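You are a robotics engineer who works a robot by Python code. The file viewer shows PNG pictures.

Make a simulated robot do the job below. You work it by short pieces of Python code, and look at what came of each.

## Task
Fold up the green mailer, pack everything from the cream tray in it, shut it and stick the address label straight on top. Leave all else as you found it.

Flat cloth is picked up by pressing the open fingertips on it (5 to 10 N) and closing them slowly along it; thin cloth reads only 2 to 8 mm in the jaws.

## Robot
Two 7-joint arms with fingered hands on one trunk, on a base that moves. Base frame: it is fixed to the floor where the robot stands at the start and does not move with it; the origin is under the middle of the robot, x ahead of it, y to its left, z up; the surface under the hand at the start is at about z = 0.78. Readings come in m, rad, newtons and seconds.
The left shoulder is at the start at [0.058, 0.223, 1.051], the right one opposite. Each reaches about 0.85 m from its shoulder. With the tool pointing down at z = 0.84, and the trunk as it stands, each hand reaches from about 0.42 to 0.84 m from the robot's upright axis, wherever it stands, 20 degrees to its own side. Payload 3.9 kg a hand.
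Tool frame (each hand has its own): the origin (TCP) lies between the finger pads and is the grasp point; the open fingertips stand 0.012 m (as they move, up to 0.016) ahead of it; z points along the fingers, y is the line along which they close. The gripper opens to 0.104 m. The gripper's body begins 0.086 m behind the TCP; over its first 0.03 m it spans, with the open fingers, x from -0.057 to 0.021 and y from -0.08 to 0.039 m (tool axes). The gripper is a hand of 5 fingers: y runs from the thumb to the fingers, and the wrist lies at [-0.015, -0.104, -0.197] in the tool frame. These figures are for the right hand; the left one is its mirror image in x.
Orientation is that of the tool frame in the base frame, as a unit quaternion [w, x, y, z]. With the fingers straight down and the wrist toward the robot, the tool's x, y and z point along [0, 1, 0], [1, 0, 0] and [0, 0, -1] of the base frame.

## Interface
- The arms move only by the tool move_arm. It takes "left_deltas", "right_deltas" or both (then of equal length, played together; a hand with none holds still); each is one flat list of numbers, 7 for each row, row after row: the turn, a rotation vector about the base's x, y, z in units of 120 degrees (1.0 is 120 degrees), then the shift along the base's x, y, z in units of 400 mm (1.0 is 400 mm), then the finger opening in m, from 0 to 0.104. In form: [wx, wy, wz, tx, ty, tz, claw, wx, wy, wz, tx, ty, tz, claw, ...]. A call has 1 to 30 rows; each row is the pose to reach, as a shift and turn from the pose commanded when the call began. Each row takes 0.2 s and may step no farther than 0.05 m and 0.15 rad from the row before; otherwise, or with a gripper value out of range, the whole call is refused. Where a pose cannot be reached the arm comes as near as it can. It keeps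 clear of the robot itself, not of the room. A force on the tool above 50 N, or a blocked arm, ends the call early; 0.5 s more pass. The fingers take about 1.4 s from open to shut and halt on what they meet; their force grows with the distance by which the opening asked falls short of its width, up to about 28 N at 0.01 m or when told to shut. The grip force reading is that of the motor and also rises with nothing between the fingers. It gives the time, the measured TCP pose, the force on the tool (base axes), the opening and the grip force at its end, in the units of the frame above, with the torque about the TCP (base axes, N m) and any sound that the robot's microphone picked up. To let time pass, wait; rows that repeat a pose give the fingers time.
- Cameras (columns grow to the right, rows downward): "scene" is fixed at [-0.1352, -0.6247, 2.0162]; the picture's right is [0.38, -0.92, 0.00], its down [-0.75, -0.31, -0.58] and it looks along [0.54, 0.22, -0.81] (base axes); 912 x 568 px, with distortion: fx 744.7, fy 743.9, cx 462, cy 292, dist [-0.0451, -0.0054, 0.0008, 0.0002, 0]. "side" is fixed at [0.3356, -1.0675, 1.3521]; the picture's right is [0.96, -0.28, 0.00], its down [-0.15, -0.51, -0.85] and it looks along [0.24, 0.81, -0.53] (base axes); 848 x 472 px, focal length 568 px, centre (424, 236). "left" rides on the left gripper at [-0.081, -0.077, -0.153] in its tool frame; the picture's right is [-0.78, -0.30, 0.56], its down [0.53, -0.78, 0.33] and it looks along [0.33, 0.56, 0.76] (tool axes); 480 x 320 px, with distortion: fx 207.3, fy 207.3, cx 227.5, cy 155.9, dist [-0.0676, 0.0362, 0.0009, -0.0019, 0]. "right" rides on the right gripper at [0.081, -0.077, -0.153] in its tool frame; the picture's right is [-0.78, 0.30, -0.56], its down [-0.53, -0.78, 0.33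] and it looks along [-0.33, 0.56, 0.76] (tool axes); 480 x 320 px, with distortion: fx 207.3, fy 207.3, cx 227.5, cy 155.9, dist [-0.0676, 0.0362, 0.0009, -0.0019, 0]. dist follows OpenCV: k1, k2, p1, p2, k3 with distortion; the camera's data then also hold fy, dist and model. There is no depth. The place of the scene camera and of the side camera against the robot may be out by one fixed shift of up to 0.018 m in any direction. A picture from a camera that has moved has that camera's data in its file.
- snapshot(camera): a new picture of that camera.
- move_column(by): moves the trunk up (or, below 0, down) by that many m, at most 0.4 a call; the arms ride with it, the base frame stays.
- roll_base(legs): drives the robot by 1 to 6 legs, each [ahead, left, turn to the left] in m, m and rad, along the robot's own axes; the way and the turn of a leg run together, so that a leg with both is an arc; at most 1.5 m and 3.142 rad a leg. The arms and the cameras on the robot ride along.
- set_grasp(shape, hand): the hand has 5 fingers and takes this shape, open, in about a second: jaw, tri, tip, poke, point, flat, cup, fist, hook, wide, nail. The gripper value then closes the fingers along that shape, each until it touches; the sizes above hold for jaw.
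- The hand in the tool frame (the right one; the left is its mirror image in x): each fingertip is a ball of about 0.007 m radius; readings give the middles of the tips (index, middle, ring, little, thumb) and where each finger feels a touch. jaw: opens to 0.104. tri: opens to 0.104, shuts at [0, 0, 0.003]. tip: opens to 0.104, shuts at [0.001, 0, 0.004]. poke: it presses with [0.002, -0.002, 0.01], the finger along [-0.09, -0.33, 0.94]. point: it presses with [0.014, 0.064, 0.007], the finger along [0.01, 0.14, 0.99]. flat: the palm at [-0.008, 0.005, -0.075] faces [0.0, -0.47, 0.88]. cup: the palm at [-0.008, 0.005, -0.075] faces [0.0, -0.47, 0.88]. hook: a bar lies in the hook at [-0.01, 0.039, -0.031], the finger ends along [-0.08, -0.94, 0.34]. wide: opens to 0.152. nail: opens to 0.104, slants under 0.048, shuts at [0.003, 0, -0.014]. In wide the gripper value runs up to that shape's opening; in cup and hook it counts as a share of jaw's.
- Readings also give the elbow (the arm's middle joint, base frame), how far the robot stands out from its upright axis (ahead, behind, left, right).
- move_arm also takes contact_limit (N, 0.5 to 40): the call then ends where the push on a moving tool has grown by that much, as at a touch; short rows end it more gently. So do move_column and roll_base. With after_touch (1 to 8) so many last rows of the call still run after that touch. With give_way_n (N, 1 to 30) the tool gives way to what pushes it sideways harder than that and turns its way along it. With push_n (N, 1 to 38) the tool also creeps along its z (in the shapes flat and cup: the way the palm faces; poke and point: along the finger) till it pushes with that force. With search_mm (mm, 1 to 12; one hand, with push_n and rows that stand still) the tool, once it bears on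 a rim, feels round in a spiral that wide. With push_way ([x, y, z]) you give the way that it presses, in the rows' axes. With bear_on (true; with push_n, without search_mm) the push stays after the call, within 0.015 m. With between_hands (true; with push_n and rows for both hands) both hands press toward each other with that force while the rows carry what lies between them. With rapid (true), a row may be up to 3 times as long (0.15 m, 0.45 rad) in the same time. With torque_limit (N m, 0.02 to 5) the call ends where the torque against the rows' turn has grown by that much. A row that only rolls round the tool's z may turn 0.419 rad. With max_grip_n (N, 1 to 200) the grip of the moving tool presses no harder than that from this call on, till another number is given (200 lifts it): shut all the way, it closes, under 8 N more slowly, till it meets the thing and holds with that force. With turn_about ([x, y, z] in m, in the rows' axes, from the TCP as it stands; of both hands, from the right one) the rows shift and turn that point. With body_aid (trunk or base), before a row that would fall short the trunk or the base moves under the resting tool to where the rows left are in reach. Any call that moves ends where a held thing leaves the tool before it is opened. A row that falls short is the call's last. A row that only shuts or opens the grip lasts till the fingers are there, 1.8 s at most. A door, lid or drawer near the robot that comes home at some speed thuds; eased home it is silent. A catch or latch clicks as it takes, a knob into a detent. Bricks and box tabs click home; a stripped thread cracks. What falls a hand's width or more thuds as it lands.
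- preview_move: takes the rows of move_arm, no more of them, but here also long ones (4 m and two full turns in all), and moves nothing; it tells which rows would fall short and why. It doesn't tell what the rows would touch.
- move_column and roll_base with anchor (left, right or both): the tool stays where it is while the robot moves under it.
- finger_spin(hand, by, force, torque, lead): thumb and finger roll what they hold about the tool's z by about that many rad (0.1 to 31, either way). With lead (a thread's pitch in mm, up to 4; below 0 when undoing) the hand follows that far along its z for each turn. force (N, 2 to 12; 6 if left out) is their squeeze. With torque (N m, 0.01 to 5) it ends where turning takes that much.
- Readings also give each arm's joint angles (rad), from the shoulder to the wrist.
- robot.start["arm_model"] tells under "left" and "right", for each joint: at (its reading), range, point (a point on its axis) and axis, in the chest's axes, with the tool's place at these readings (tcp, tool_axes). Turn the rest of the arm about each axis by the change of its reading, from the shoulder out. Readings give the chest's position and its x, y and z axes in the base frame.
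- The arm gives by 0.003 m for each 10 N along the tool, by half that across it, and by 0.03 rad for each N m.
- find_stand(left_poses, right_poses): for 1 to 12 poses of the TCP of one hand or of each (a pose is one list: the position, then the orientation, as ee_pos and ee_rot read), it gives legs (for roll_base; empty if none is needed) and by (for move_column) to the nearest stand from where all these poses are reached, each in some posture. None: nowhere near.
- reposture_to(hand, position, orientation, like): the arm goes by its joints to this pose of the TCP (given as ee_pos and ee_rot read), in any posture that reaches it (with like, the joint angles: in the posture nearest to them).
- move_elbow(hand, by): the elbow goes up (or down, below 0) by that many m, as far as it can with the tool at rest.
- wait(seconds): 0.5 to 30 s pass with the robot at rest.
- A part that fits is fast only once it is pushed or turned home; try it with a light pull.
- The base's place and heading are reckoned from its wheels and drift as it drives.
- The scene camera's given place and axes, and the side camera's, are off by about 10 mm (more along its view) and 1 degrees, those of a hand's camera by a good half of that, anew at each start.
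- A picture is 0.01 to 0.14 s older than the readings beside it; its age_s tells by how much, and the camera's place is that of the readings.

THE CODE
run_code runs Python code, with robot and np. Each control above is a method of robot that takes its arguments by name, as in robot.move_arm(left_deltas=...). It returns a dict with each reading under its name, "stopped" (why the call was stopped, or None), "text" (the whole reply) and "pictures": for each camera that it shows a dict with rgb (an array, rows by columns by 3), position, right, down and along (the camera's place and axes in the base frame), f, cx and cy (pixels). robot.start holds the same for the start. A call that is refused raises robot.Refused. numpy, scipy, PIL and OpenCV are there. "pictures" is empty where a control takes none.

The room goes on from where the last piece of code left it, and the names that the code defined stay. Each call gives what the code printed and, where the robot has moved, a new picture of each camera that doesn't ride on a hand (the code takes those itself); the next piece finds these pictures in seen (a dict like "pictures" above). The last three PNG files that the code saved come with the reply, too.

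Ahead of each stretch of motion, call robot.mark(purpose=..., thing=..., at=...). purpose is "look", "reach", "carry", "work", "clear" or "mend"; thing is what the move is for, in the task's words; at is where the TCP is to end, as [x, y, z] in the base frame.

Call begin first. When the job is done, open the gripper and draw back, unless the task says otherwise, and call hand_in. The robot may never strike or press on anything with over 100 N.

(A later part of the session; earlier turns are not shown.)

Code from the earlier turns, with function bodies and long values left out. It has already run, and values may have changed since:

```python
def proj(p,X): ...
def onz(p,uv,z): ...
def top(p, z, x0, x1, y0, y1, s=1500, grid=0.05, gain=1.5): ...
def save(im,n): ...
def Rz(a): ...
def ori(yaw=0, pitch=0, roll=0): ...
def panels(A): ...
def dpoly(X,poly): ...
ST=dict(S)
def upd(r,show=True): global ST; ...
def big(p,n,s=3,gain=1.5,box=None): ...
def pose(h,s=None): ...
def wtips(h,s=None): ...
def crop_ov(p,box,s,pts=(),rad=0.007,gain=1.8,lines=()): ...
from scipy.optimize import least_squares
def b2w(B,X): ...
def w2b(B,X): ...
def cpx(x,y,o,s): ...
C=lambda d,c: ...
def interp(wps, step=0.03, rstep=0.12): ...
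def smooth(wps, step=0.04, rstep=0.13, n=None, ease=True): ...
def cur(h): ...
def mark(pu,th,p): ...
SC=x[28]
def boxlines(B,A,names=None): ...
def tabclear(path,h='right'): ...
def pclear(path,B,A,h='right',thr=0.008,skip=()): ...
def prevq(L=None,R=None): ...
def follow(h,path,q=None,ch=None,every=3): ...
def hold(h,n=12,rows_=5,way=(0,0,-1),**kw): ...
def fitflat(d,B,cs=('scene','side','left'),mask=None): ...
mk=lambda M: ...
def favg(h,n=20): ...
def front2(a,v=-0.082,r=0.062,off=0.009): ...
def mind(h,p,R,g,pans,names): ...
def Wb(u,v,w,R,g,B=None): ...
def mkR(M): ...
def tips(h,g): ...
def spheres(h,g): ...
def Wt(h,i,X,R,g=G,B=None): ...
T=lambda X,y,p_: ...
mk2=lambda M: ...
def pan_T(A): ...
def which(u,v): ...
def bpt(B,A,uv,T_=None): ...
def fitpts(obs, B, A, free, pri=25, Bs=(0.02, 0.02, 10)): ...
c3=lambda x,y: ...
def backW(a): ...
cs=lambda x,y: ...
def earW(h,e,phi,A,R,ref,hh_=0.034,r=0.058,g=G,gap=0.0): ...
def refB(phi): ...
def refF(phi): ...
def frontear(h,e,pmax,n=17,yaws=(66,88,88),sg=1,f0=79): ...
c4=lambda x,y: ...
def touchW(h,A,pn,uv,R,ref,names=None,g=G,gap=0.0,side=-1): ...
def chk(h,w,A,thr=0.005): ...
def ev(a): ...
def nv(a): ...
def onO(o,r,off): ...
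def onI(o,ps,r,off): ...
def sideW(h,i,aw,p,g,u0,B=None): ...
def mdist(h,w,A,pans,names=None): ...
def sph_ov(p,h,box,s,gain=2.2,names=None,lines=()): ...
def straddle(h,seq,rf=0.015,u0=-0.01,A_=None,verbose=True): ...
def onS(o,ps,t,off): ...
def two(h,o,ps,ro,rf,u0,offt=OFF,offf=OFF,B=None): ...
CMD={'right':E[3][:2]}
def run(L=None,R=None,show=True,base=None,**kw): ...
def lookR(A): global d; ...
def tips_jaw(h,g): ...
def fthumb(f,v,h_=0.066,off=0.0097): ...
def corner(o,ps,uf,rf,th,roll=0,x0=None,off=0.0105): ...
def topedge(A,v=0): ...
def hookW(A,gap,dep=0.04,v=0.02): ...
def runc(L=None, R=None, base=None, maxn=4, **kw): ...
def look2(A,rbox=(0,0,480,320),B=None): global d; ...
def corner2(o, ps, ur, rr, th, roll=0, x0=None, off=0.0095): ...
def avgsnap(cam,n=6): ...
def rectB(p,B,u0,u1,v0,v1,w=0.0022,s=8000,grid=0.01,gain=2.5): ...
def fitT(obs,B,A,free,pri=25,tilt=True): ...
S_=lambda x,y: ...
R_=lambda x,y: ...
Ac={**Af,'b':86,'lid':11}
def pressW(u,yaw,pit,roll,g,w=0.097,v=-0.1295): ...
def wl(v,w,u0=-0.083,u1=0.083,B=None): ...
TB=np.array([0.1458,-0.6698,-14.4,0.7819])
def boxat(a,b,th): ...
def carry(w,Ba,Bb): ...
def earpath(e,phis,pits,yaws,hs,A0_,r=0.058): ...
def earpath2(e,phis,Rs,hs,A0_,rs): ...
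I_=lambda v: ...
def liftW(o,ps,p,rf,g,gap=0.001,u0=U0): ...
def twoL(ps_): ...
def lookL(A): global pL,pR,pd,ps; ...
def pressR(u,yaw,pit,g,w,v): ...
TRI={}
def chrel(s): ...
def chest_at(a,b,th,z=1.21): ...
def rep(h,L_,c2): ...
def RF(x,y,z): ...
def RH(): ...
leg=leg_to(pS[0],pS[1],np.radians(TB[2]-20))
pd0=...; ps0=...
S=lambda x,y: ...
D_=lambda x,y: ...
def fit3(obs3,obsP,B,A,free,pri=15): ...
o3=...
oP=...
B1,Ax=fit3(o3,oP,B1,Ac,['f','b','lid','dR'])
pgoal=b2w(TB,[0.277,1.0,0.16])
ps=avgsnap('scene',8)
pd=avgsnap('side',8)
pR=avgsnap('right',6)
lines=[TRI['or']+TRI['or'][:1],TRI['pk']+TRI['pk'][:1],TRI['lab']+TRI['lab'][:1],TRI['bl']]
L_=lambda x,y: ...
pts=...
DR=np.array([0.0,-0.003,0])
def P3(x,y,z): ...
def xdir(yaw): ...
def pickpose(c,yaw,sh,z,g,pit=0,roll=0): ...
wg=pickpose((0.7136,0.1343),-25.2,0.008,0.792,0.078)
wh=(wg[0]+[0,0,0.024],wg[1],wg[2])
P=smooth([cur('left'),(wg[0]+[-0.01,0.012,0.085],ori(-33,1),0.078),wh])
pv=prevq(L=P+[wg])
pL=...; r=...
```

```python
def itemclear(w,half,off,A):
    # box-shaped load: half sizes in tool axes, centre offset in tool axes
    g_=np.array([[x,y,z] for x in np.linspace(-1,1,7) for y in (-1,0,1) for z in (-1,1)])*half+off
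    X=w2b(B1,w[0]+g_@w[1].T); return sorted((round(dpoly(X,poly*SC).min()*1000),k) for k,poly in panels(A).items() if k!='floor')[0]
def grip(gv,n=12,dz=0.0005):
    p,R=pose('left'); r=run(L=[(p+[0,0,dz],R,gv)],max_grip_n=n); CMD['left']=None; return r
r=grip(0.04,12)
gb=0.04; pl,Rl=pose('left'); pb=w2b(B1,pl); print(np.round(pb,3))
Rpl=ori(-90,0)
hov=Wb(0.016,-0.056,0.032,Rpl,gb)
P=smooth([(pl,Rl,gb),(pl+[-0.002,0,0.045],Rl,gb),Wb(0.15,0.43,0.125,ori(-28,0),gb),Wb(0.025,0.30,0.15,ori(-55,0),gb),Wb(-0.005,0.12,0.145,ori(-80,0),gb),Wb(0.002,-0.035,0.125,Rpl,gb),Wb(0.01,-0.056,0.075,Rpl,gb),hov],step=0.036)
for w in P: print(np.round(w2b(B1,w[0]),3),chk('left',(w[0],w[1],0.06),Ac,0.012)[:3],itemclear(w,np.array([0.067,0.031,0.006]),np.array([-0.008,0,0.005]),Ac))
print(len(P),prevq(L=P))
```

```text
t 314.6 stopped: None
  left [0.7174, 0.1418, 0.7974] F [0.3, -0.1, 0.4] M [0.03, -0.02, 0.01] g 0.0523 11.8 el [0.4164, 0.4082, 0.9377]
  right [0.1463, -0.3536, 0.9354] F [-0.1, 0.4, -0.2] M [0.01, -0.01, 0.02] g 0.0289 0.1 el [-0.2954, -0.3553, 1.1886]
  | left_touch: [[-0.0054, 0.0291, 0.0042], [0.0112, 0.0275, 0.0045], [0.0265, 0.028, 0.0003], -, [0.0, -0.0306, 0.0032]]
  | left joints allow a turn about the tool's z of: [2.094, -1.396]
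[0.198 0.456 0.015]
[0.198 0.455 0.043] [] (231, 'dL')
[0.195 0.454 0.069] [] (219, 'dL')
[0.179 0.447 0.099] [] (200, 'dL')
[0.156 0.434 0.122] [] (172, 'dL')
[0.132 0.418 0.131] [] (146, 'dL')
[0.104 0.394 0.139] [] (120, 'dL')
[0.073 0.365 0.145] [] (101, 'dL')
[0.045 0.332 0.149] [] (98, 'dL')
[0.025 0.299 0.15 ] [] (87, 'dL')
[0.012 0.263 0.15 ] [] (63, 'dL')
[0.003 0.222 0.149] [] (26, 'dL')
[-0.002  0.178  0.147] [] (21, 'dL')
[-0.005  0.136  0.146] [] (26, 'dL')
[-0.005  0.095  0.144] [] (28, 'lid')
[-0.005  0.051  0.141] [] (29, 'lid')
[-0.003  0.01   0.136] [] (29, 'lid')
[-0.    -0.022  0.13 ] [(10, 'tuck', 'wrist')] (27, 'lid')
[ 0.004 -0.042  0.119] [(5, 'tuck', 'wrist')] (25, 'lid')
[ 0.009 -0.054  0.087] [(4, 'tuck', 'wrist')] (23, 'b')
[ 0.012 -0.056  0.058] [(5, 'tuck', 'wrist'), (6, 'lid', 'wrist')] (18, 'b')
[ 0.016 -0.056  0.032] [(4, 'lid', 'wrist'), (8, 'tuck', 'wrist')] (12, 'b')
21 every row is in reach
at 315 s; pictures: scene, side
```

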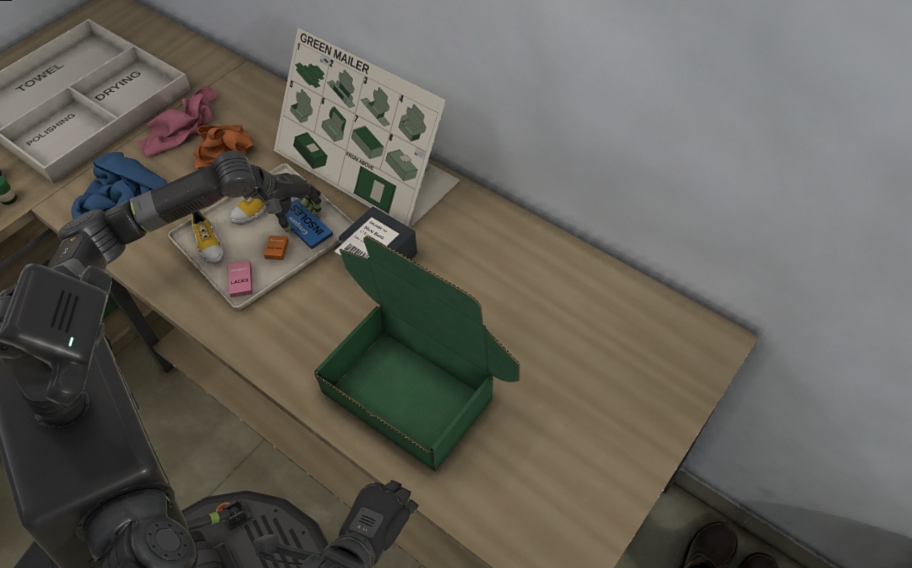

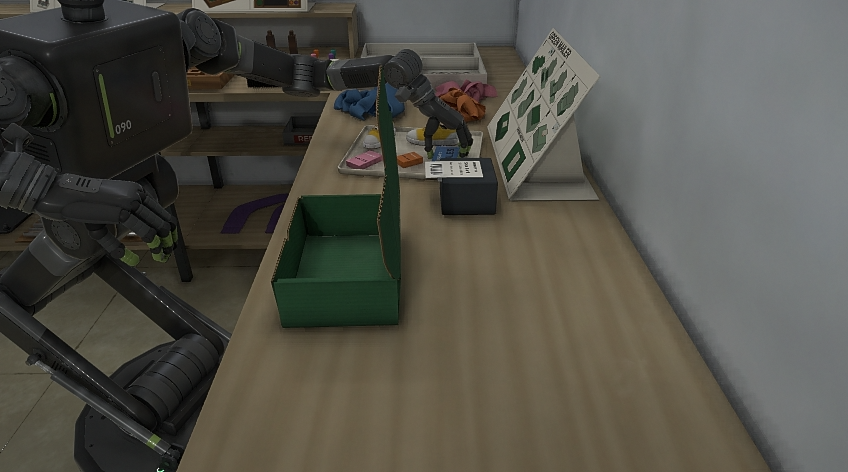

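```python
Rpl=ori(-87,0,2.5)
hov=Wb(0.014,-0.056,0.032,Rpl,gb)
P=smooth([(pl,Rl,gb),(pl+[-0.002,0,0.045],Rl,gb),Wb(0.15,0.43,0.125,ori(-28,0),gb),Wb(0.022,0.30,0.15,ori(-55,0,1),gb),Wb(-0.008,0.12,0.145,ori(-78,0,3),gb),Wb(0.002,-0.035,0.125,ori(-85,0,4),gb),Wb(0.009,-0.056,0.075,ori(-87,0,3.5),gb),hov],step=0.036)
print(min(mdist('left',(w[0],w[1],0.06),Ac,['lid','tuck','dL']) for w in P),min(itemclear(w,np.array([0.067,0.031,0.006]),np.array([-0.008,0,0.005]),Ac) for w in P))
end=Wb(0.014,-0.056,0.010,Rpl,gb)
mark('carry','INSOLES pack',b2w(B1,[0.014,-0.056,0.016]))
r=run(L=P)
pL=avgsnap('left',3); ps=avgsnap('scene',3)
if not r['stopped']:
    r=run(L=interp([hov,end],step=0.008),base='cmd',contact_limit=3)
print(np.round(w2b(B1,pose('left')[0]),4))
pL2=avgsnap('left',3)
save(np.hstack([crop_ov(pL,(100,0,480,320),2.4,gain=2,lines=boxlines(B1,Ac,['floor','iR'])),crop_ov(pL2,(100,0,480,320),2.4,gain=2)]),'a.png')
```

```text
0.016570975074916186 (12, 'b')
t 319.8 stopped: None
  left [0.4215, -0.3104, 0.814] F [0.0, 0.2, -0.6] M [-0.02, 0.0, 0.02] g 0.0521 11.7 el [0.4364, 0.0801, 0.9198]
  right [0.1458, -0.3547, 0.9348] F [0.1, 0.1, 0.3] M [0.0, 0.01, 0.0] g 0.0289 0.1 el [-0.2954, -0.3553, 1.1886]
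  | left_touch: [[-0.0056, 0.029, 0.0039], [0.0108, 0.0291, 0.0043], [0.0281, 0.028, 0.0005], -, [0.0005, -0.031, 0.0027]]
  | left joints allow a turn about the tool's z of: [1.222, -1.745]
t 321.5 stopped: stopped in row 3 (left hand): the force on the tool changed by as much as was asked; the commanded pose now lies on the row's line, as far along as the tool got
  left [0.4206, -0.3133, 0.7957] F [-0.1, -0.1, 1.2] M [-0.03, 0.06, -0.01] g 0.0521 12.2 el [0.4334, 0.0849, 0.913]
  right [0.1457, -0.3547, 0.9347] F [-0.3, 0.7, -0.5] M [-0.01, -0.02, -0.02] g 0.0289 0.0 el [-0.2954, -0.3553, 1.1886]
  | left_touch: [[-0.0067, 0.029, 0.0043], [0.0107, 0.0284, 0.0039], [0.027, 0.0281, 0.001], -, [0.0012, -0.0308, 0.0025]]
  | left joints allow a turn about the tool's z of: [1.222, -1.92]
  | stopped in row 3 (left hand): the force on the tool changed by as much as was asked; the commanded pose now lies on the row's line, as far along as the tool got
[ 0.0159 -0.0562  0.0138]
at 322 s; pictures: scene, side, a.png
```

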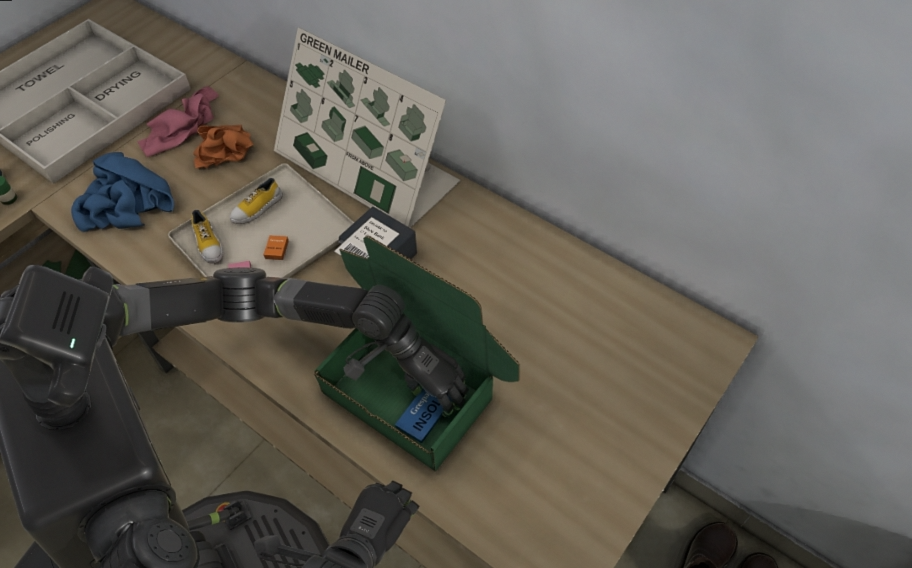

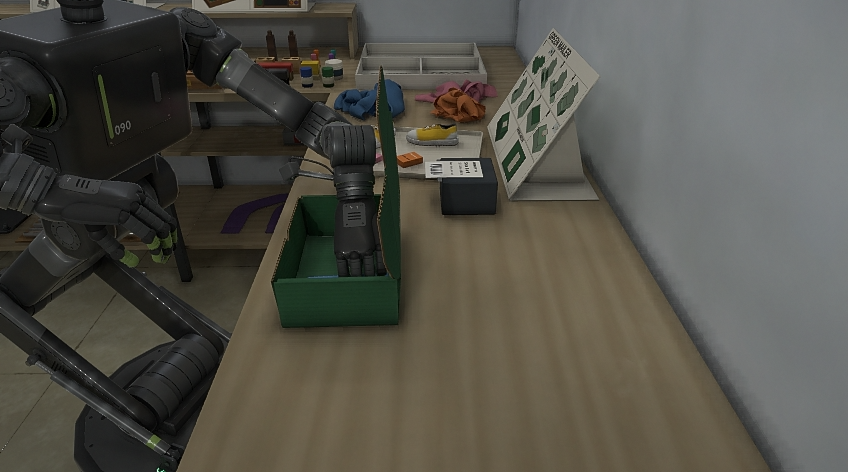

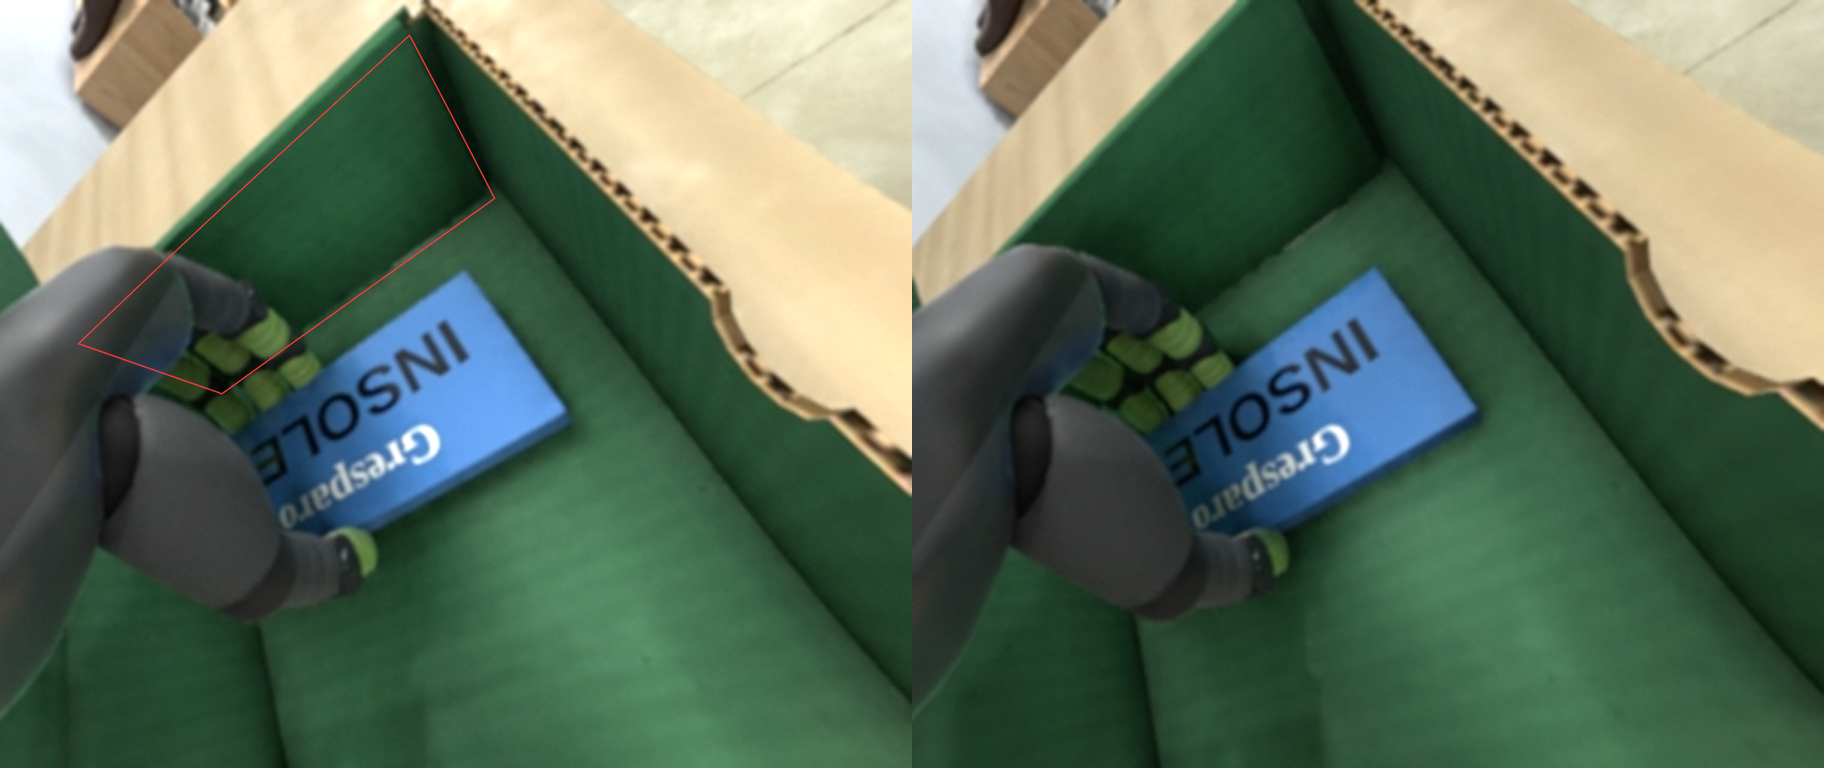

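```python
def leave(gopen,gnext,wh,mid):
    # open, rise out of the box and fly to the hover pose wh in one call
    p,R=pose('left'); pb=w2b(B1,p); Rb=Rz(-B1[2])@R
    return [(p+[0,0,0.001],R,gopen)]*2+smooth([(p,R,gopen),Wb(pb[0]-0.006,pb[1],max(0.075,pb[2]+0.03),Rb,gopen),Wb(-0.004,pb[1]+0.03,0.125,ori(-84,0,3),gopen)]+mid+[(wh[0]+[-0.004,-0.004,0.045],wh[1],gnext),wh],step=0.04)
def report(P,load=None,g=None):
    print('rows',len(P),'hand-lid',round(min(mdist('left',(w[0],w[1],g or w[2]),Ac,['lid','tuck','dL','b']) for w in P),3),'hand-walls',round(min(mdist('left',(w[0],w[1],g or w[2]),Ac,['iL','iR','sL','f']) for w in P),3),None if load is None else min(itemclear(w,*load,Ac) for w in P))
    pv=prevq(L=P); print(pv); return 'every row' in pv
wg=pickpose((0.529,0.1794),-55.3,0.003,0.793,0.056); wh=(wg[0]+[0,0,0.024],wg[1],wg[2])
P=leave(0.066,0.056,wh,[Wb(-0.012,0.16,0.135,ori(-70,0,1),0.06)])
if report(P):
    mark('reach','LACES box',wg[0]+[0,0,0.004]); r=run(L=P); 
    pL=avgsnap('left',3); tp=wtips('left')
    save(crop_ov(pL,(100,60,400,320),3,tp,gain=1.5),'a.png')
    if not r['stopped']:
        r=run(L=interp([wh,(wg[0]+[0,0,0.005],wg[1],wg[2])],step=0.008),base='cmd',contact_limit=3)
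        pL2=avgsnap('left',3); save(np.hstack([crop_ov(pL,(100,60,400,320),3,tp,gain=1.5),crop_ov(pL2,(100,60,400,320),3,wtips('left'),gain=1.5)]),'a.png')
```

```text
rows 21 hand-lid 0.016 hand-walls 0.012 None
every row is in reach
t 327.1 stopped: None
  left [0.5298, 0.1821, 0.8176] F [0.0, 0.5, 0.1] M [0.03, 0.02, 0.0] g 0.0564 0.1 el [0.2852, 0.4729, 0.8923]
  right [0.1454, -0.3517, 0.9355] F [0.4, -0.5, 0.6] M [0.0, -0.04, 0.01] g 0.0289 0.0 el [-0.2955, -0.3565, 1.1862]
  | left joints allow a turn about the tool's z of: [3.491, -1.222]
t 328.2 stopped: None
  left [0.5299, 0.1812, 0.7964] F [-0.3, 0.6, 0.2] M [0.02, 0.01, 0.0] g 0.0564 0.1 el [0.2776, 0.4733, 0.8881]
  right [0.1454, -0.3517, 0.9355] F [-0.3, 0.0, 0.6] M [-0.03, 0.03, 0.02] g 0.0289 0.1 el [-0.2955, -0.3565, 1.1862]
  | left joints allow a turn about the tool's z of: [3.491, -1.222]
at 328 s; pictures: scene, side, a.png
```

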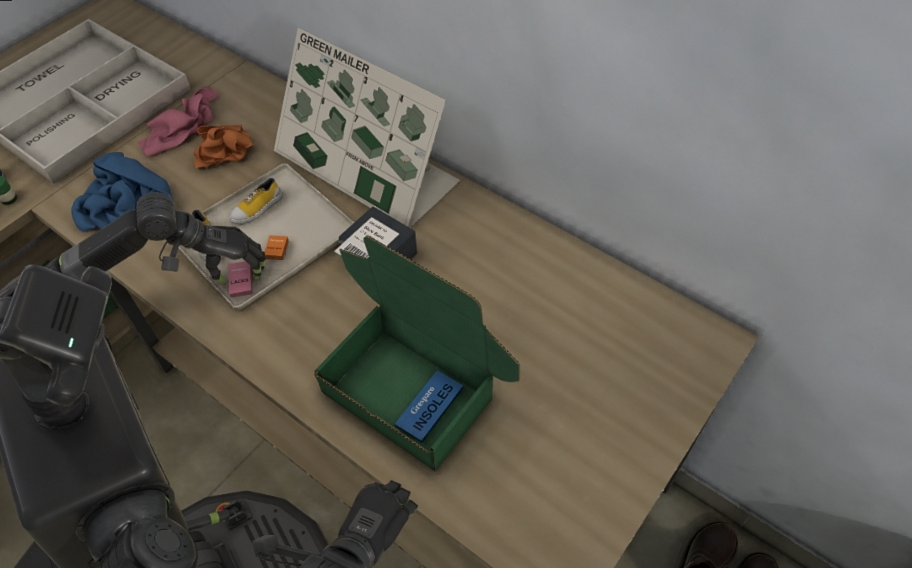

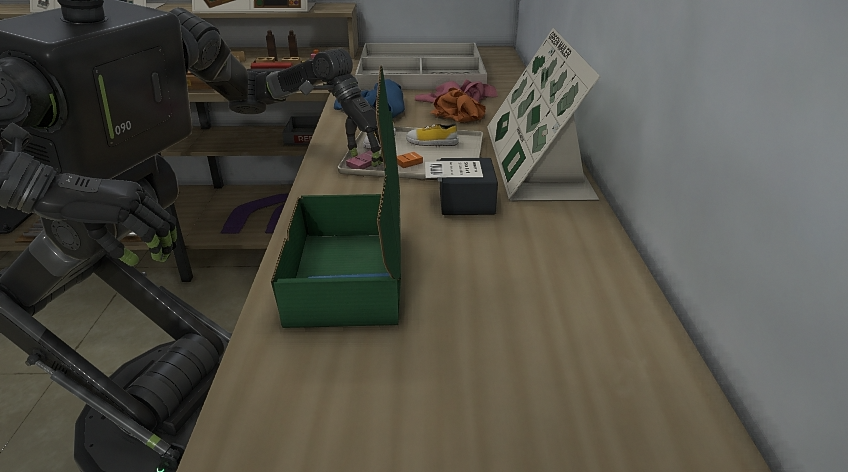

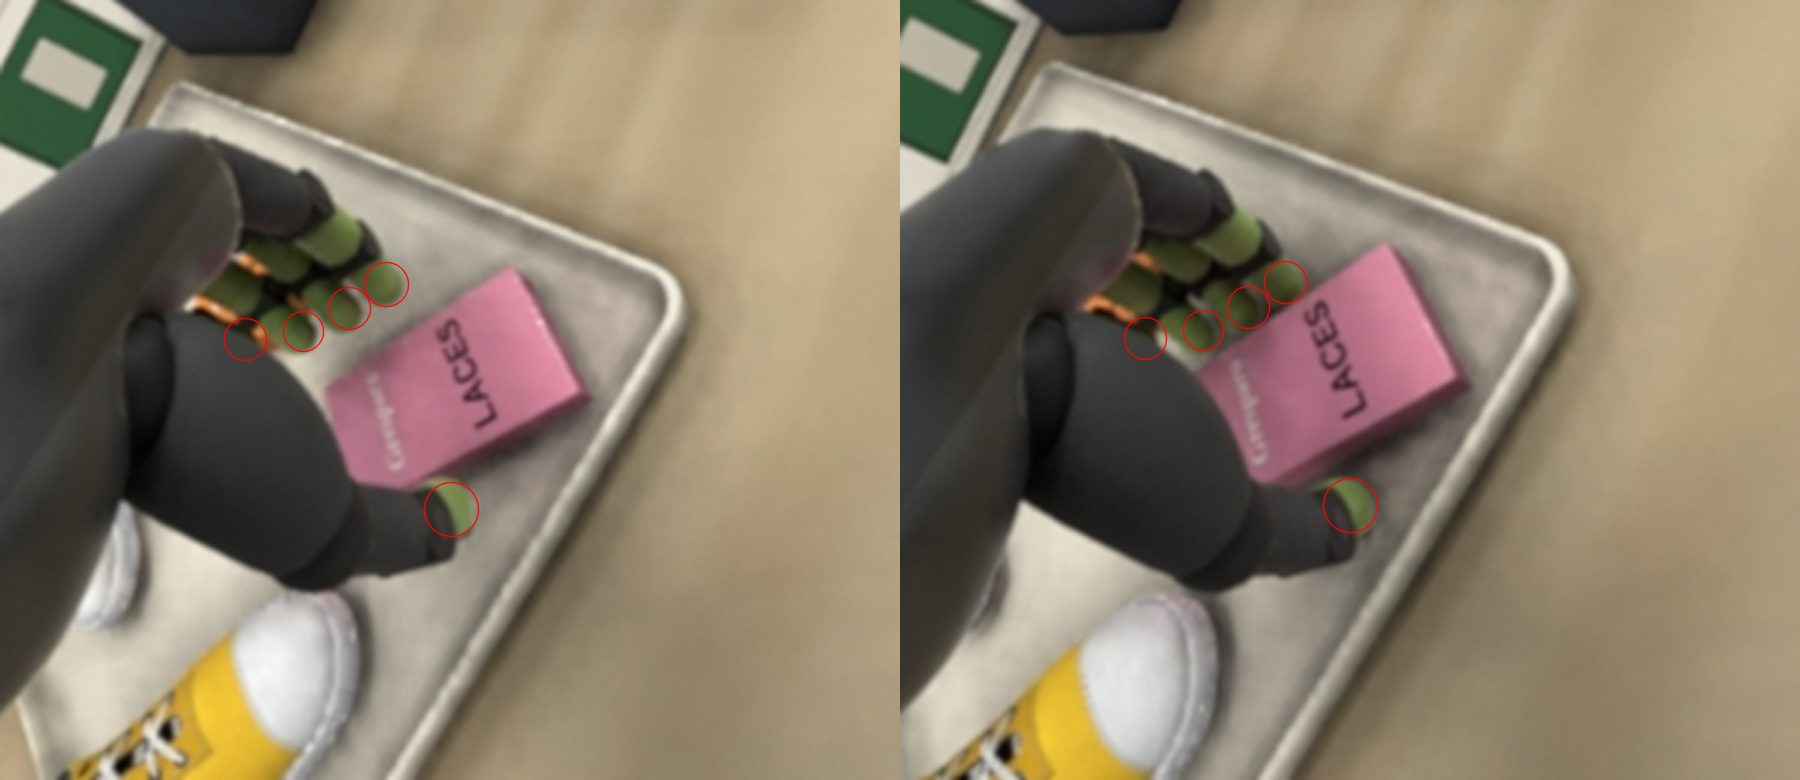

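```python
def carry_to(u,v,w,gv,load,name,mid,Rpl=None,lift=0.045):
    Rpl=ori(-87,0,2.5) if Rpl is None else Rpl
    pl,Rl=pose('left'); hov=Wb(u,v,w+0.018,Rpl,gv)
    P=smooth([(pl,Rl,gv),(pl+[-0.002,0,lift],Rl,gv)]+mid+[Wb(min(u,0.002),v+0.02,0.125+max(0,load[0][2]+load[1][2]-0.012),ori(-85,0,4),gv),Wb(u-0.004,v,max(0.08,w+0.045),ori(-87,0,3.5),gv),hov],step=0.036)
    if not report(P,load,g=ST['left_grip_width']+0.005): return None
    mark('carry',name,b2w(B1,[u,v,w])); r=run(L=P)
    if not r['stopped']: r=run(L=interp([hov,Wb(u,v,w-0.006,Rpl,gv)],step=0.008),base='cmd',contact_limit=3)
    print(np.round(w2b(B1,pose('left')[0]),4)); return r
r=grip(0.025,12)
if 0.03<r['left_grip_width']<0.05:
    r=carry_to(0.02,-0.059,0.025,0.025,(np.array([0.04,0.022,0.007]),np.array([-0.003,0,0.004])),'LACES box',[Wb(0.0,0.36,0.125,ori(-52,0),0.025),Wb(-0.008,0.14,0.14,ori(-75,0,3),0.025)])
pL=avgsnap('left',3); big(pL,'a.png',2.5,2)
```

```text
t 329.5 stopped: None
  left [0.53, 0.1824, 0.7966] F [0.0, -0.1, 0.3] M [0.02, 0.02, 0.02] g 0.0388 11.8 el [0.277, 0.4695, 0.8844]
  right [0.1454, -0.3517, 0.9355] F [0.6, -0.8, 0.3] M [0.02, -0.04, -0.01] g 0.0289 0.0 el [-0.2955, -0.3565, 1.1862]
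  | left_touch: [[-0.0064, 0.0218, 0.004], [0.0118, 0.0224, 0.0039], [0.0276, 0.0211, 0.0001], -, [-0.0002, -0.0232, 0.0034]]
  | left joints allow a turn about the tool's z of: [3.491, -1.222]
rows 18 hand-lid 0.01 hand-walls 0.014 (29, 'b')
every row is in reach
t 334.5 stopped: None
  left [0.424, -0.3184, 0.8268] F [-0.1, -0.6, 0.6] M [-0.01, -0.01, 0.0] g 0.0385 11.9 el [0.4398, 0.0712, 0.9299]
  right [0.146, -0.3538, 0.935] F [-0.3, -0.2, 0.3] M [-0.01, -0.01, 0.04] g 0.0289 0.0 el [-0.2949, -0.3577, 1.1889]
  | left_touch: [[-0.0055, 0.0216, 0.0036], [0.0106, 0.0213, 0.0043], [0.0286, 0.0219, 0.0002], -, [-0.0003, -0.0226, 0.0031]]
  | left joints allow a turn about the tool's z of: [1.047, -2.269]
t 336.2 stopped: stopped in row 3 (left hand): the force on the tool changed by as much as was asked; the commanded pose now lies on the row's line, as far along as the tool got
  left [0.4238, -0.318, 0.8066] F [0.2, 0.2, 1.0] M [-0.04, 0.06, 0.01] g 0.0391 12.0 el [0.4361, 0.0765, 0.9215]
  right [0.146, -0.3538, 0.9348] F [0.2, 0.4, -0.2] M [0.04, -0.01, 0.0] g 0.0289 0.1 el [-0.2949, -0.3577, 1.1889]
  | left_touch: [[-0.0063, 0.0224, 0.0036], [0.0111, 0.0218, 0.0034], [0.0288, 0.0205, 0.001], -, [-0.0009, -0.0235, 0.0033]]
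  | left joints allow a turn about the tool's z of: [1.047, -1.92]
  | stopped in row 3 (left hand): the force on the tool changed by as much as was asked; the commanded pose now lies on the row's line, as far along as the tool got
[ 0.0201 -0.06    0.0247]
at 336 s; pictures: scene, side, a.png
```

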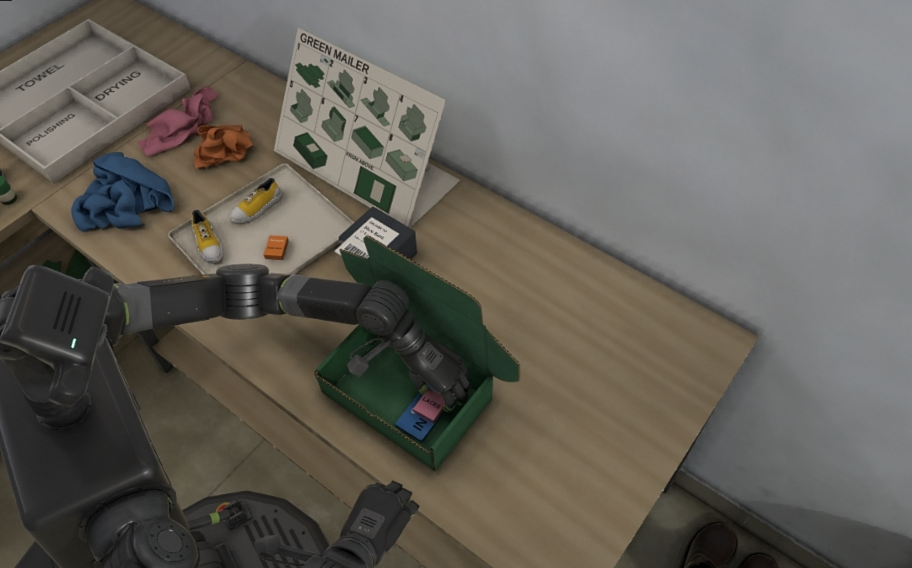

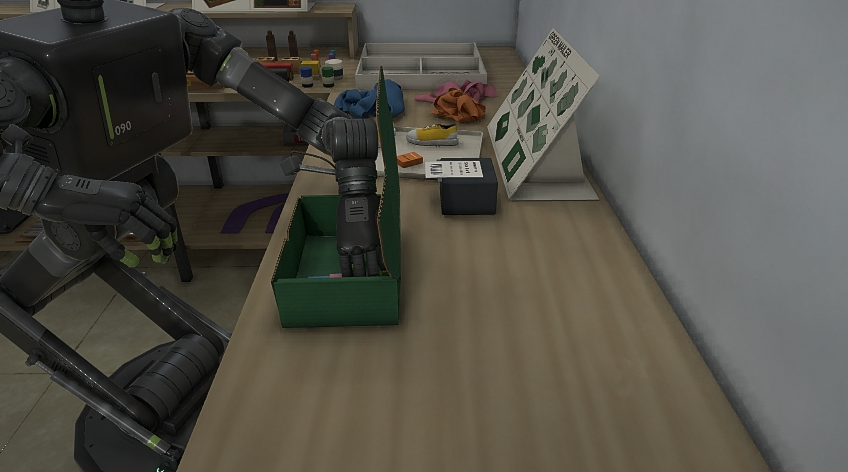

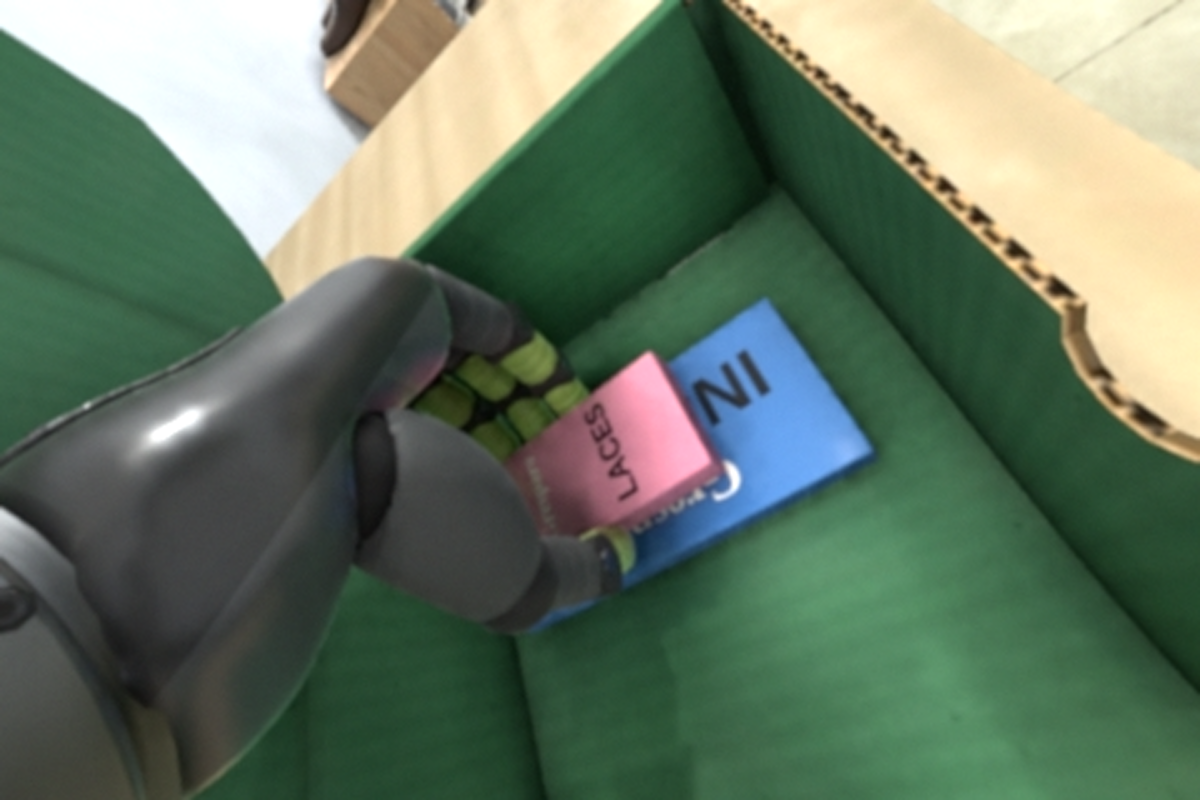

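```python
wg=pickpose((0.716,0.258),-109,0.004,0.811,0.068,roll=2.5); wh=(wg[0]+[0,0,0.04],wg[1],wg[2])
P=leave(0.054,0.068,wh,[Wb(-0.012,0.16,0.14,ori(-82,0,3),0.06),Wb(0.04,0.36,0.145,ori(-87,0,4),0.066)])
if report(P+[wg]):
    mark('reach','far shoe',wg[0]); r=run(L=P); 
    pL=avgsnap('left',3); tp=wtips('left'); print(ST['left_joint angles'])
    g_=[wg[0]+wg[1]@t for t in tips('left',0.068)]
    save(np.hstack([crop_ov(pL,(100,60,400,320),3,g_,gain=1.5),crop_ov(avgsnap('scene',3),(200,150,330,262),7,g_,gain=1.5)[:780]]),'a.png')
```

```text
rows 25 hand-lid 0.011 hand-walls 0.01 None
every row is in reach
t 342.2 stopped: None
  left [0.7221, 0.2593, 0.8499] F [0.0, 0.2, 0.5] M [0.02, 0.0, -0.01] g 0.0666 0.0 el [0.4641, 0.3773, 0.9921]
  right [0.147, -0.3522, 0.9343] F [0.0, 0.3, 0.3] M [-0.01, 0.03, 0.0] g 0.0289 0.1 el [-0.2942, -0.3564, 1.1876]
  | left joints allow a turn about the tool's z of: [0.349, -4.538]
[0.998, 1.075, -0.326, 0.881, 1.597, -1.834, -1.623]
at 342 s; pictures: scene, side, a.png
```

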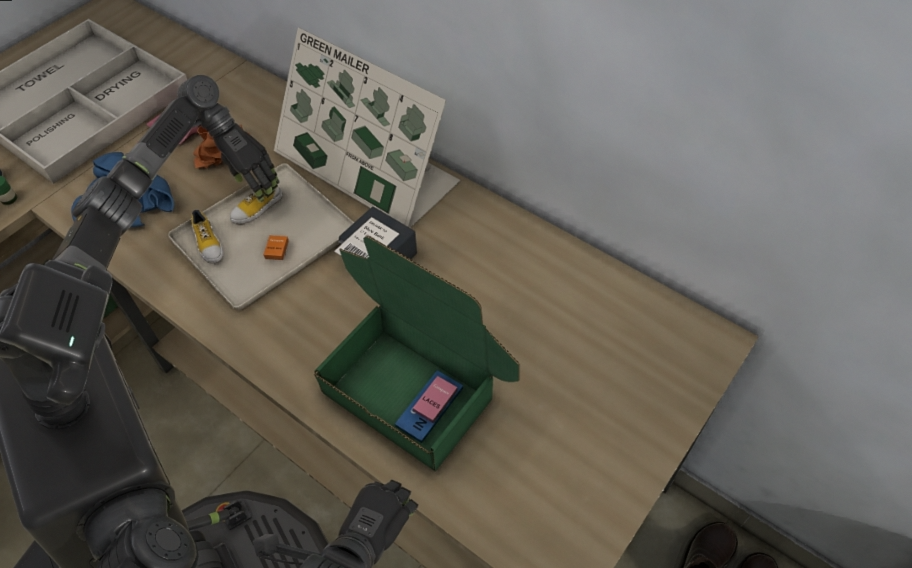

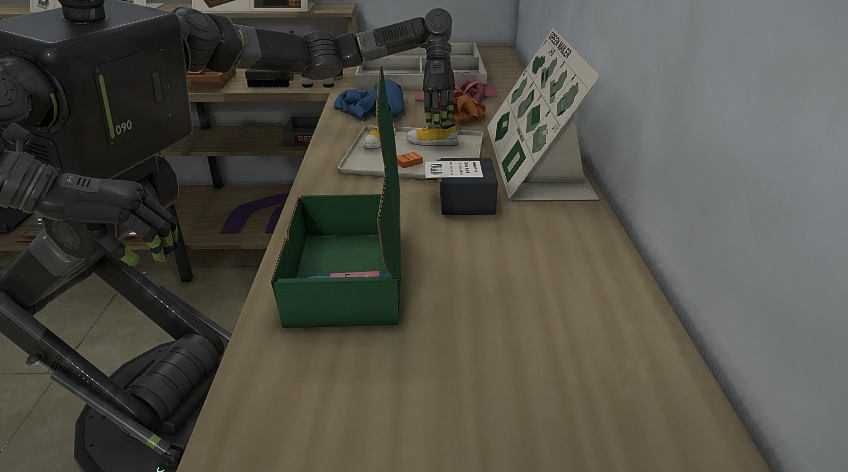

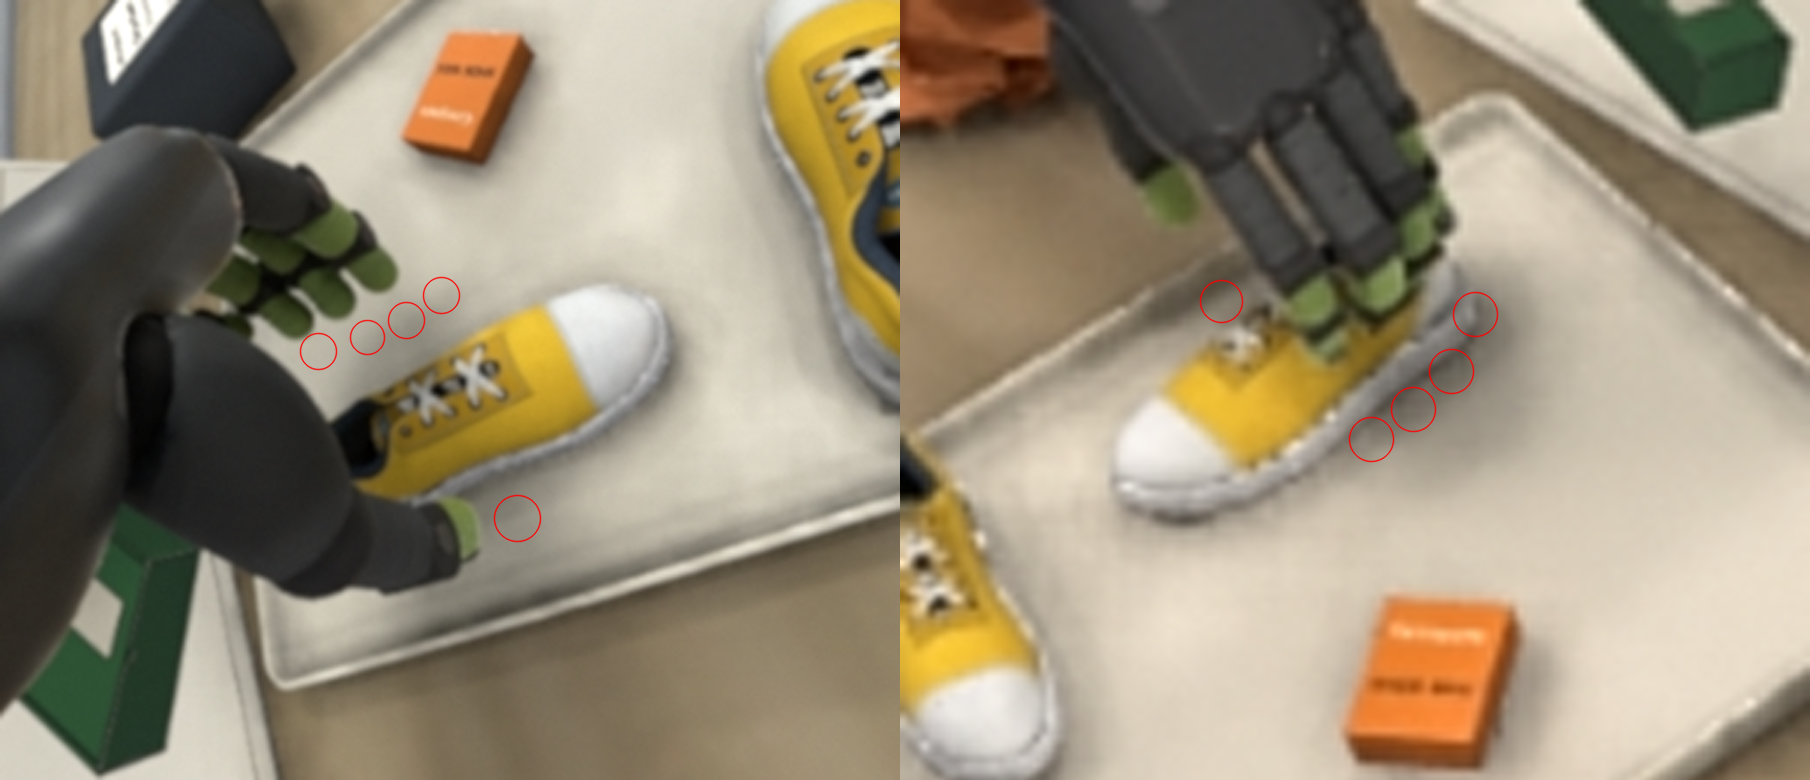

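```python
r=run(L=interp([wh,wg],step=0.014),base='cmd')
r=grip(0.02,12,dz=0)
shoe=(np.array([0.065,0.025,0.026]),np.array([-0.004,0,0.0]))
if 0.025<r['left_grip_width']<0.055:
    r=carry_to(0.016,0.005,0.0255,0.02,shoe,'far shoe',[Wb(0.13,0.50,0.135,ori(-92,0,3),0.02),Wb(0.015,0.33,0.15,ori(-86,0,4),0.02),Wb(-0.006,0.16,0.148,ori(-84,0,4),0.02)])
pL=avgsnap('left',3); big(pL,'a.png',2.5,2)
```

```text
t 343.2 stopped: None
  left [0.7209, 0.2575, 0.8104] F [-0.2, -0.8, -0.2] M [0.01, 0.01, 0.02] g 0.0666 0.1 el [0.4567, 0.3747, 0.9784]
  right [0.147, -0.3521, 0.9344] F [0.2, -0.5, -0.3] M [0.01, 0.01, 0.01] g 0.0289 0.1 el [-0.2942, -0.3564, 1.1876]
  | left joints allow a turn about the tool's z of: [0.698, -1.745]
t 344.7 stopped: None
  left [0.7211, 0.2569, 0.812] F [0.5, -0.2, 2.1] M [-0.02, 0.02, 0.03] g 0.0318 11.7 el [0.4574, 0.3782, 0.9773]
  right [0.1469, -0.3522, 0.9343] F [0.4, 0.1, 0.2] M [0.0, 0.04, -0.05] g 0.0289 0.0 el [-0.2942, -0.3564, 1.1876]
  | left_touch: [[-0.0069, 0.0173, 0.0061], [0.0109, 0.0171, 0.0053], [0.0267, 0.0149, 0.0011], -, [-0.0012, -0.0195, 0.004]]
  | left joints allow a turn about the tool's z of: [0.698, -1.745]
rows 22 hand-lid 0.014 hand-walls 0.051 (8, 'b')
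every row is in reach
t 345.8 stopped: stopped in row 4 (left hand): the held thing left the tool; the commanded pose is now the measured one
  left [0.7183, 0.2563, 0.8549] F [-0.2, -0.4, 0.4] M [-0.02, 0.0, -0.03] g 0.016 11.4 el [0.4611, 0.3777, 0.9924]
  right [0.1475, -0.3521, 0.9343] F [-0.3, 0.8, 0.9] M [0.0, 0.01, 0.02] g 0.0289 0.0 el [-0.2942, -0.3564, 1.1876]
  | left joints allow a turn about the tool's z of: [0.524, -4.712]
  | stopped in row 4 (left hand): the held thing left the tool; the commanded pose is now the measured one
[0.1726 0.5671 0.073 ]
at 346 s; pictures: scene, side, a.png
```

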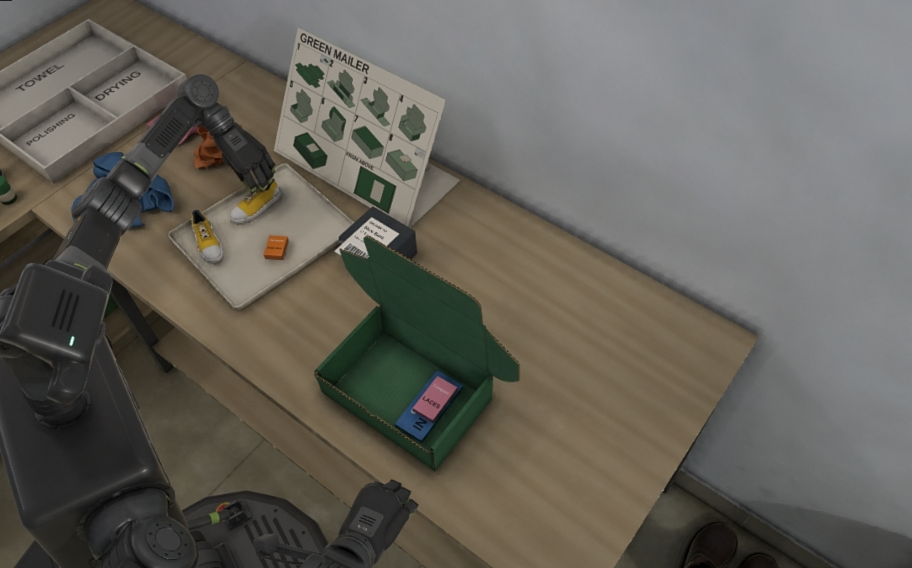

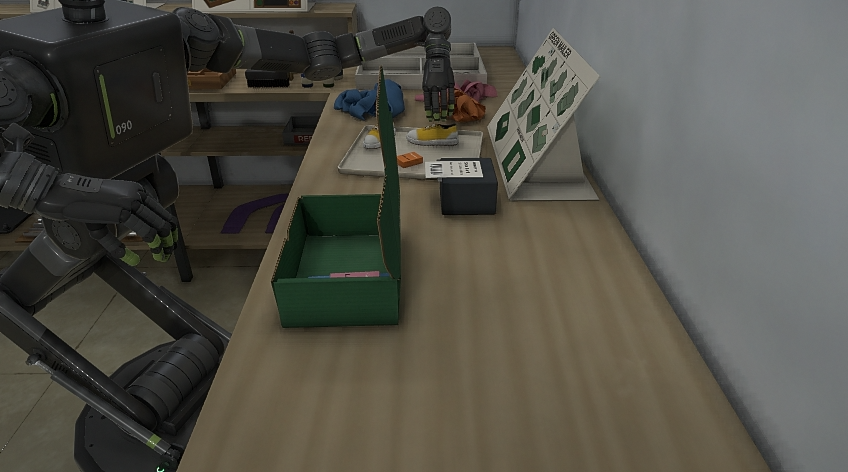

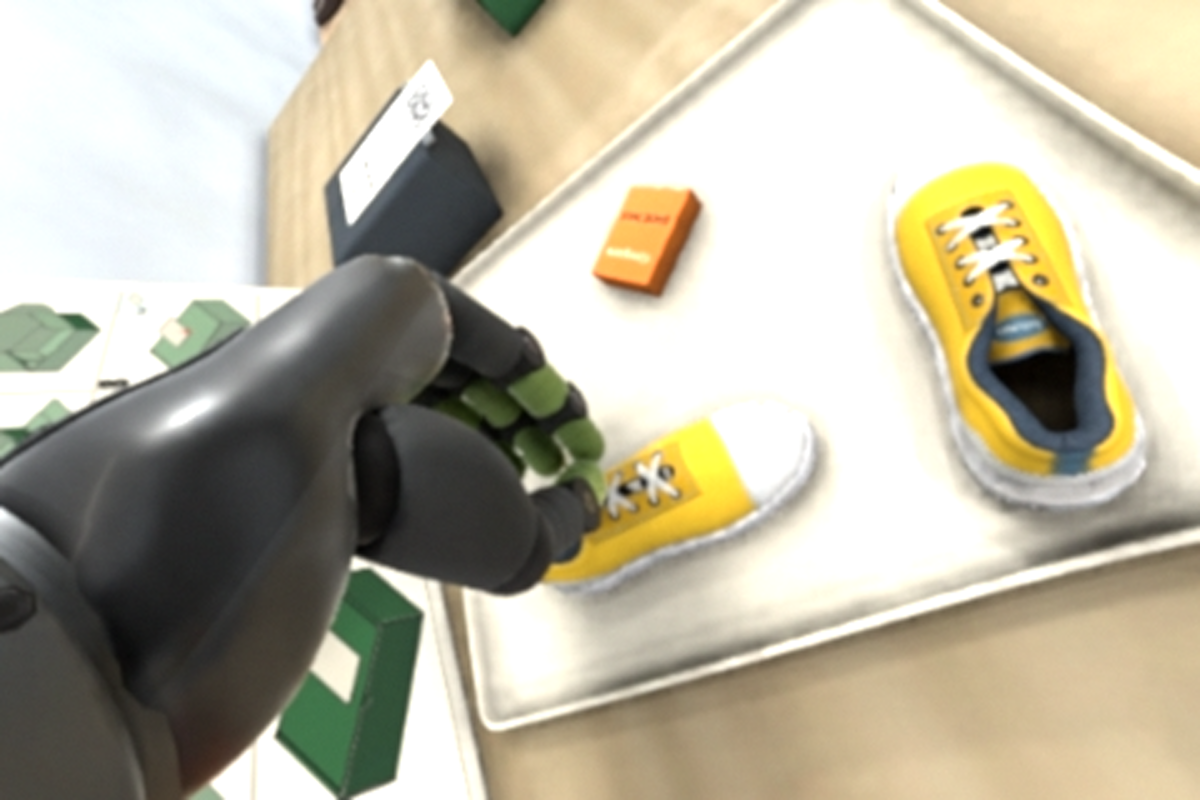

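```python
pl_=avgsnap('left',3); ps_=avgsnap('scene',3); pd_=avgsnap('side',3)
big(pl_,'a.png',2.5,1.2); big(ps_,'b.png',1.5,1.3); big(pd_,'c.png',1.5,1.3)
```

```text
at 346 s; pictures: a.png, b.png, c.png
```

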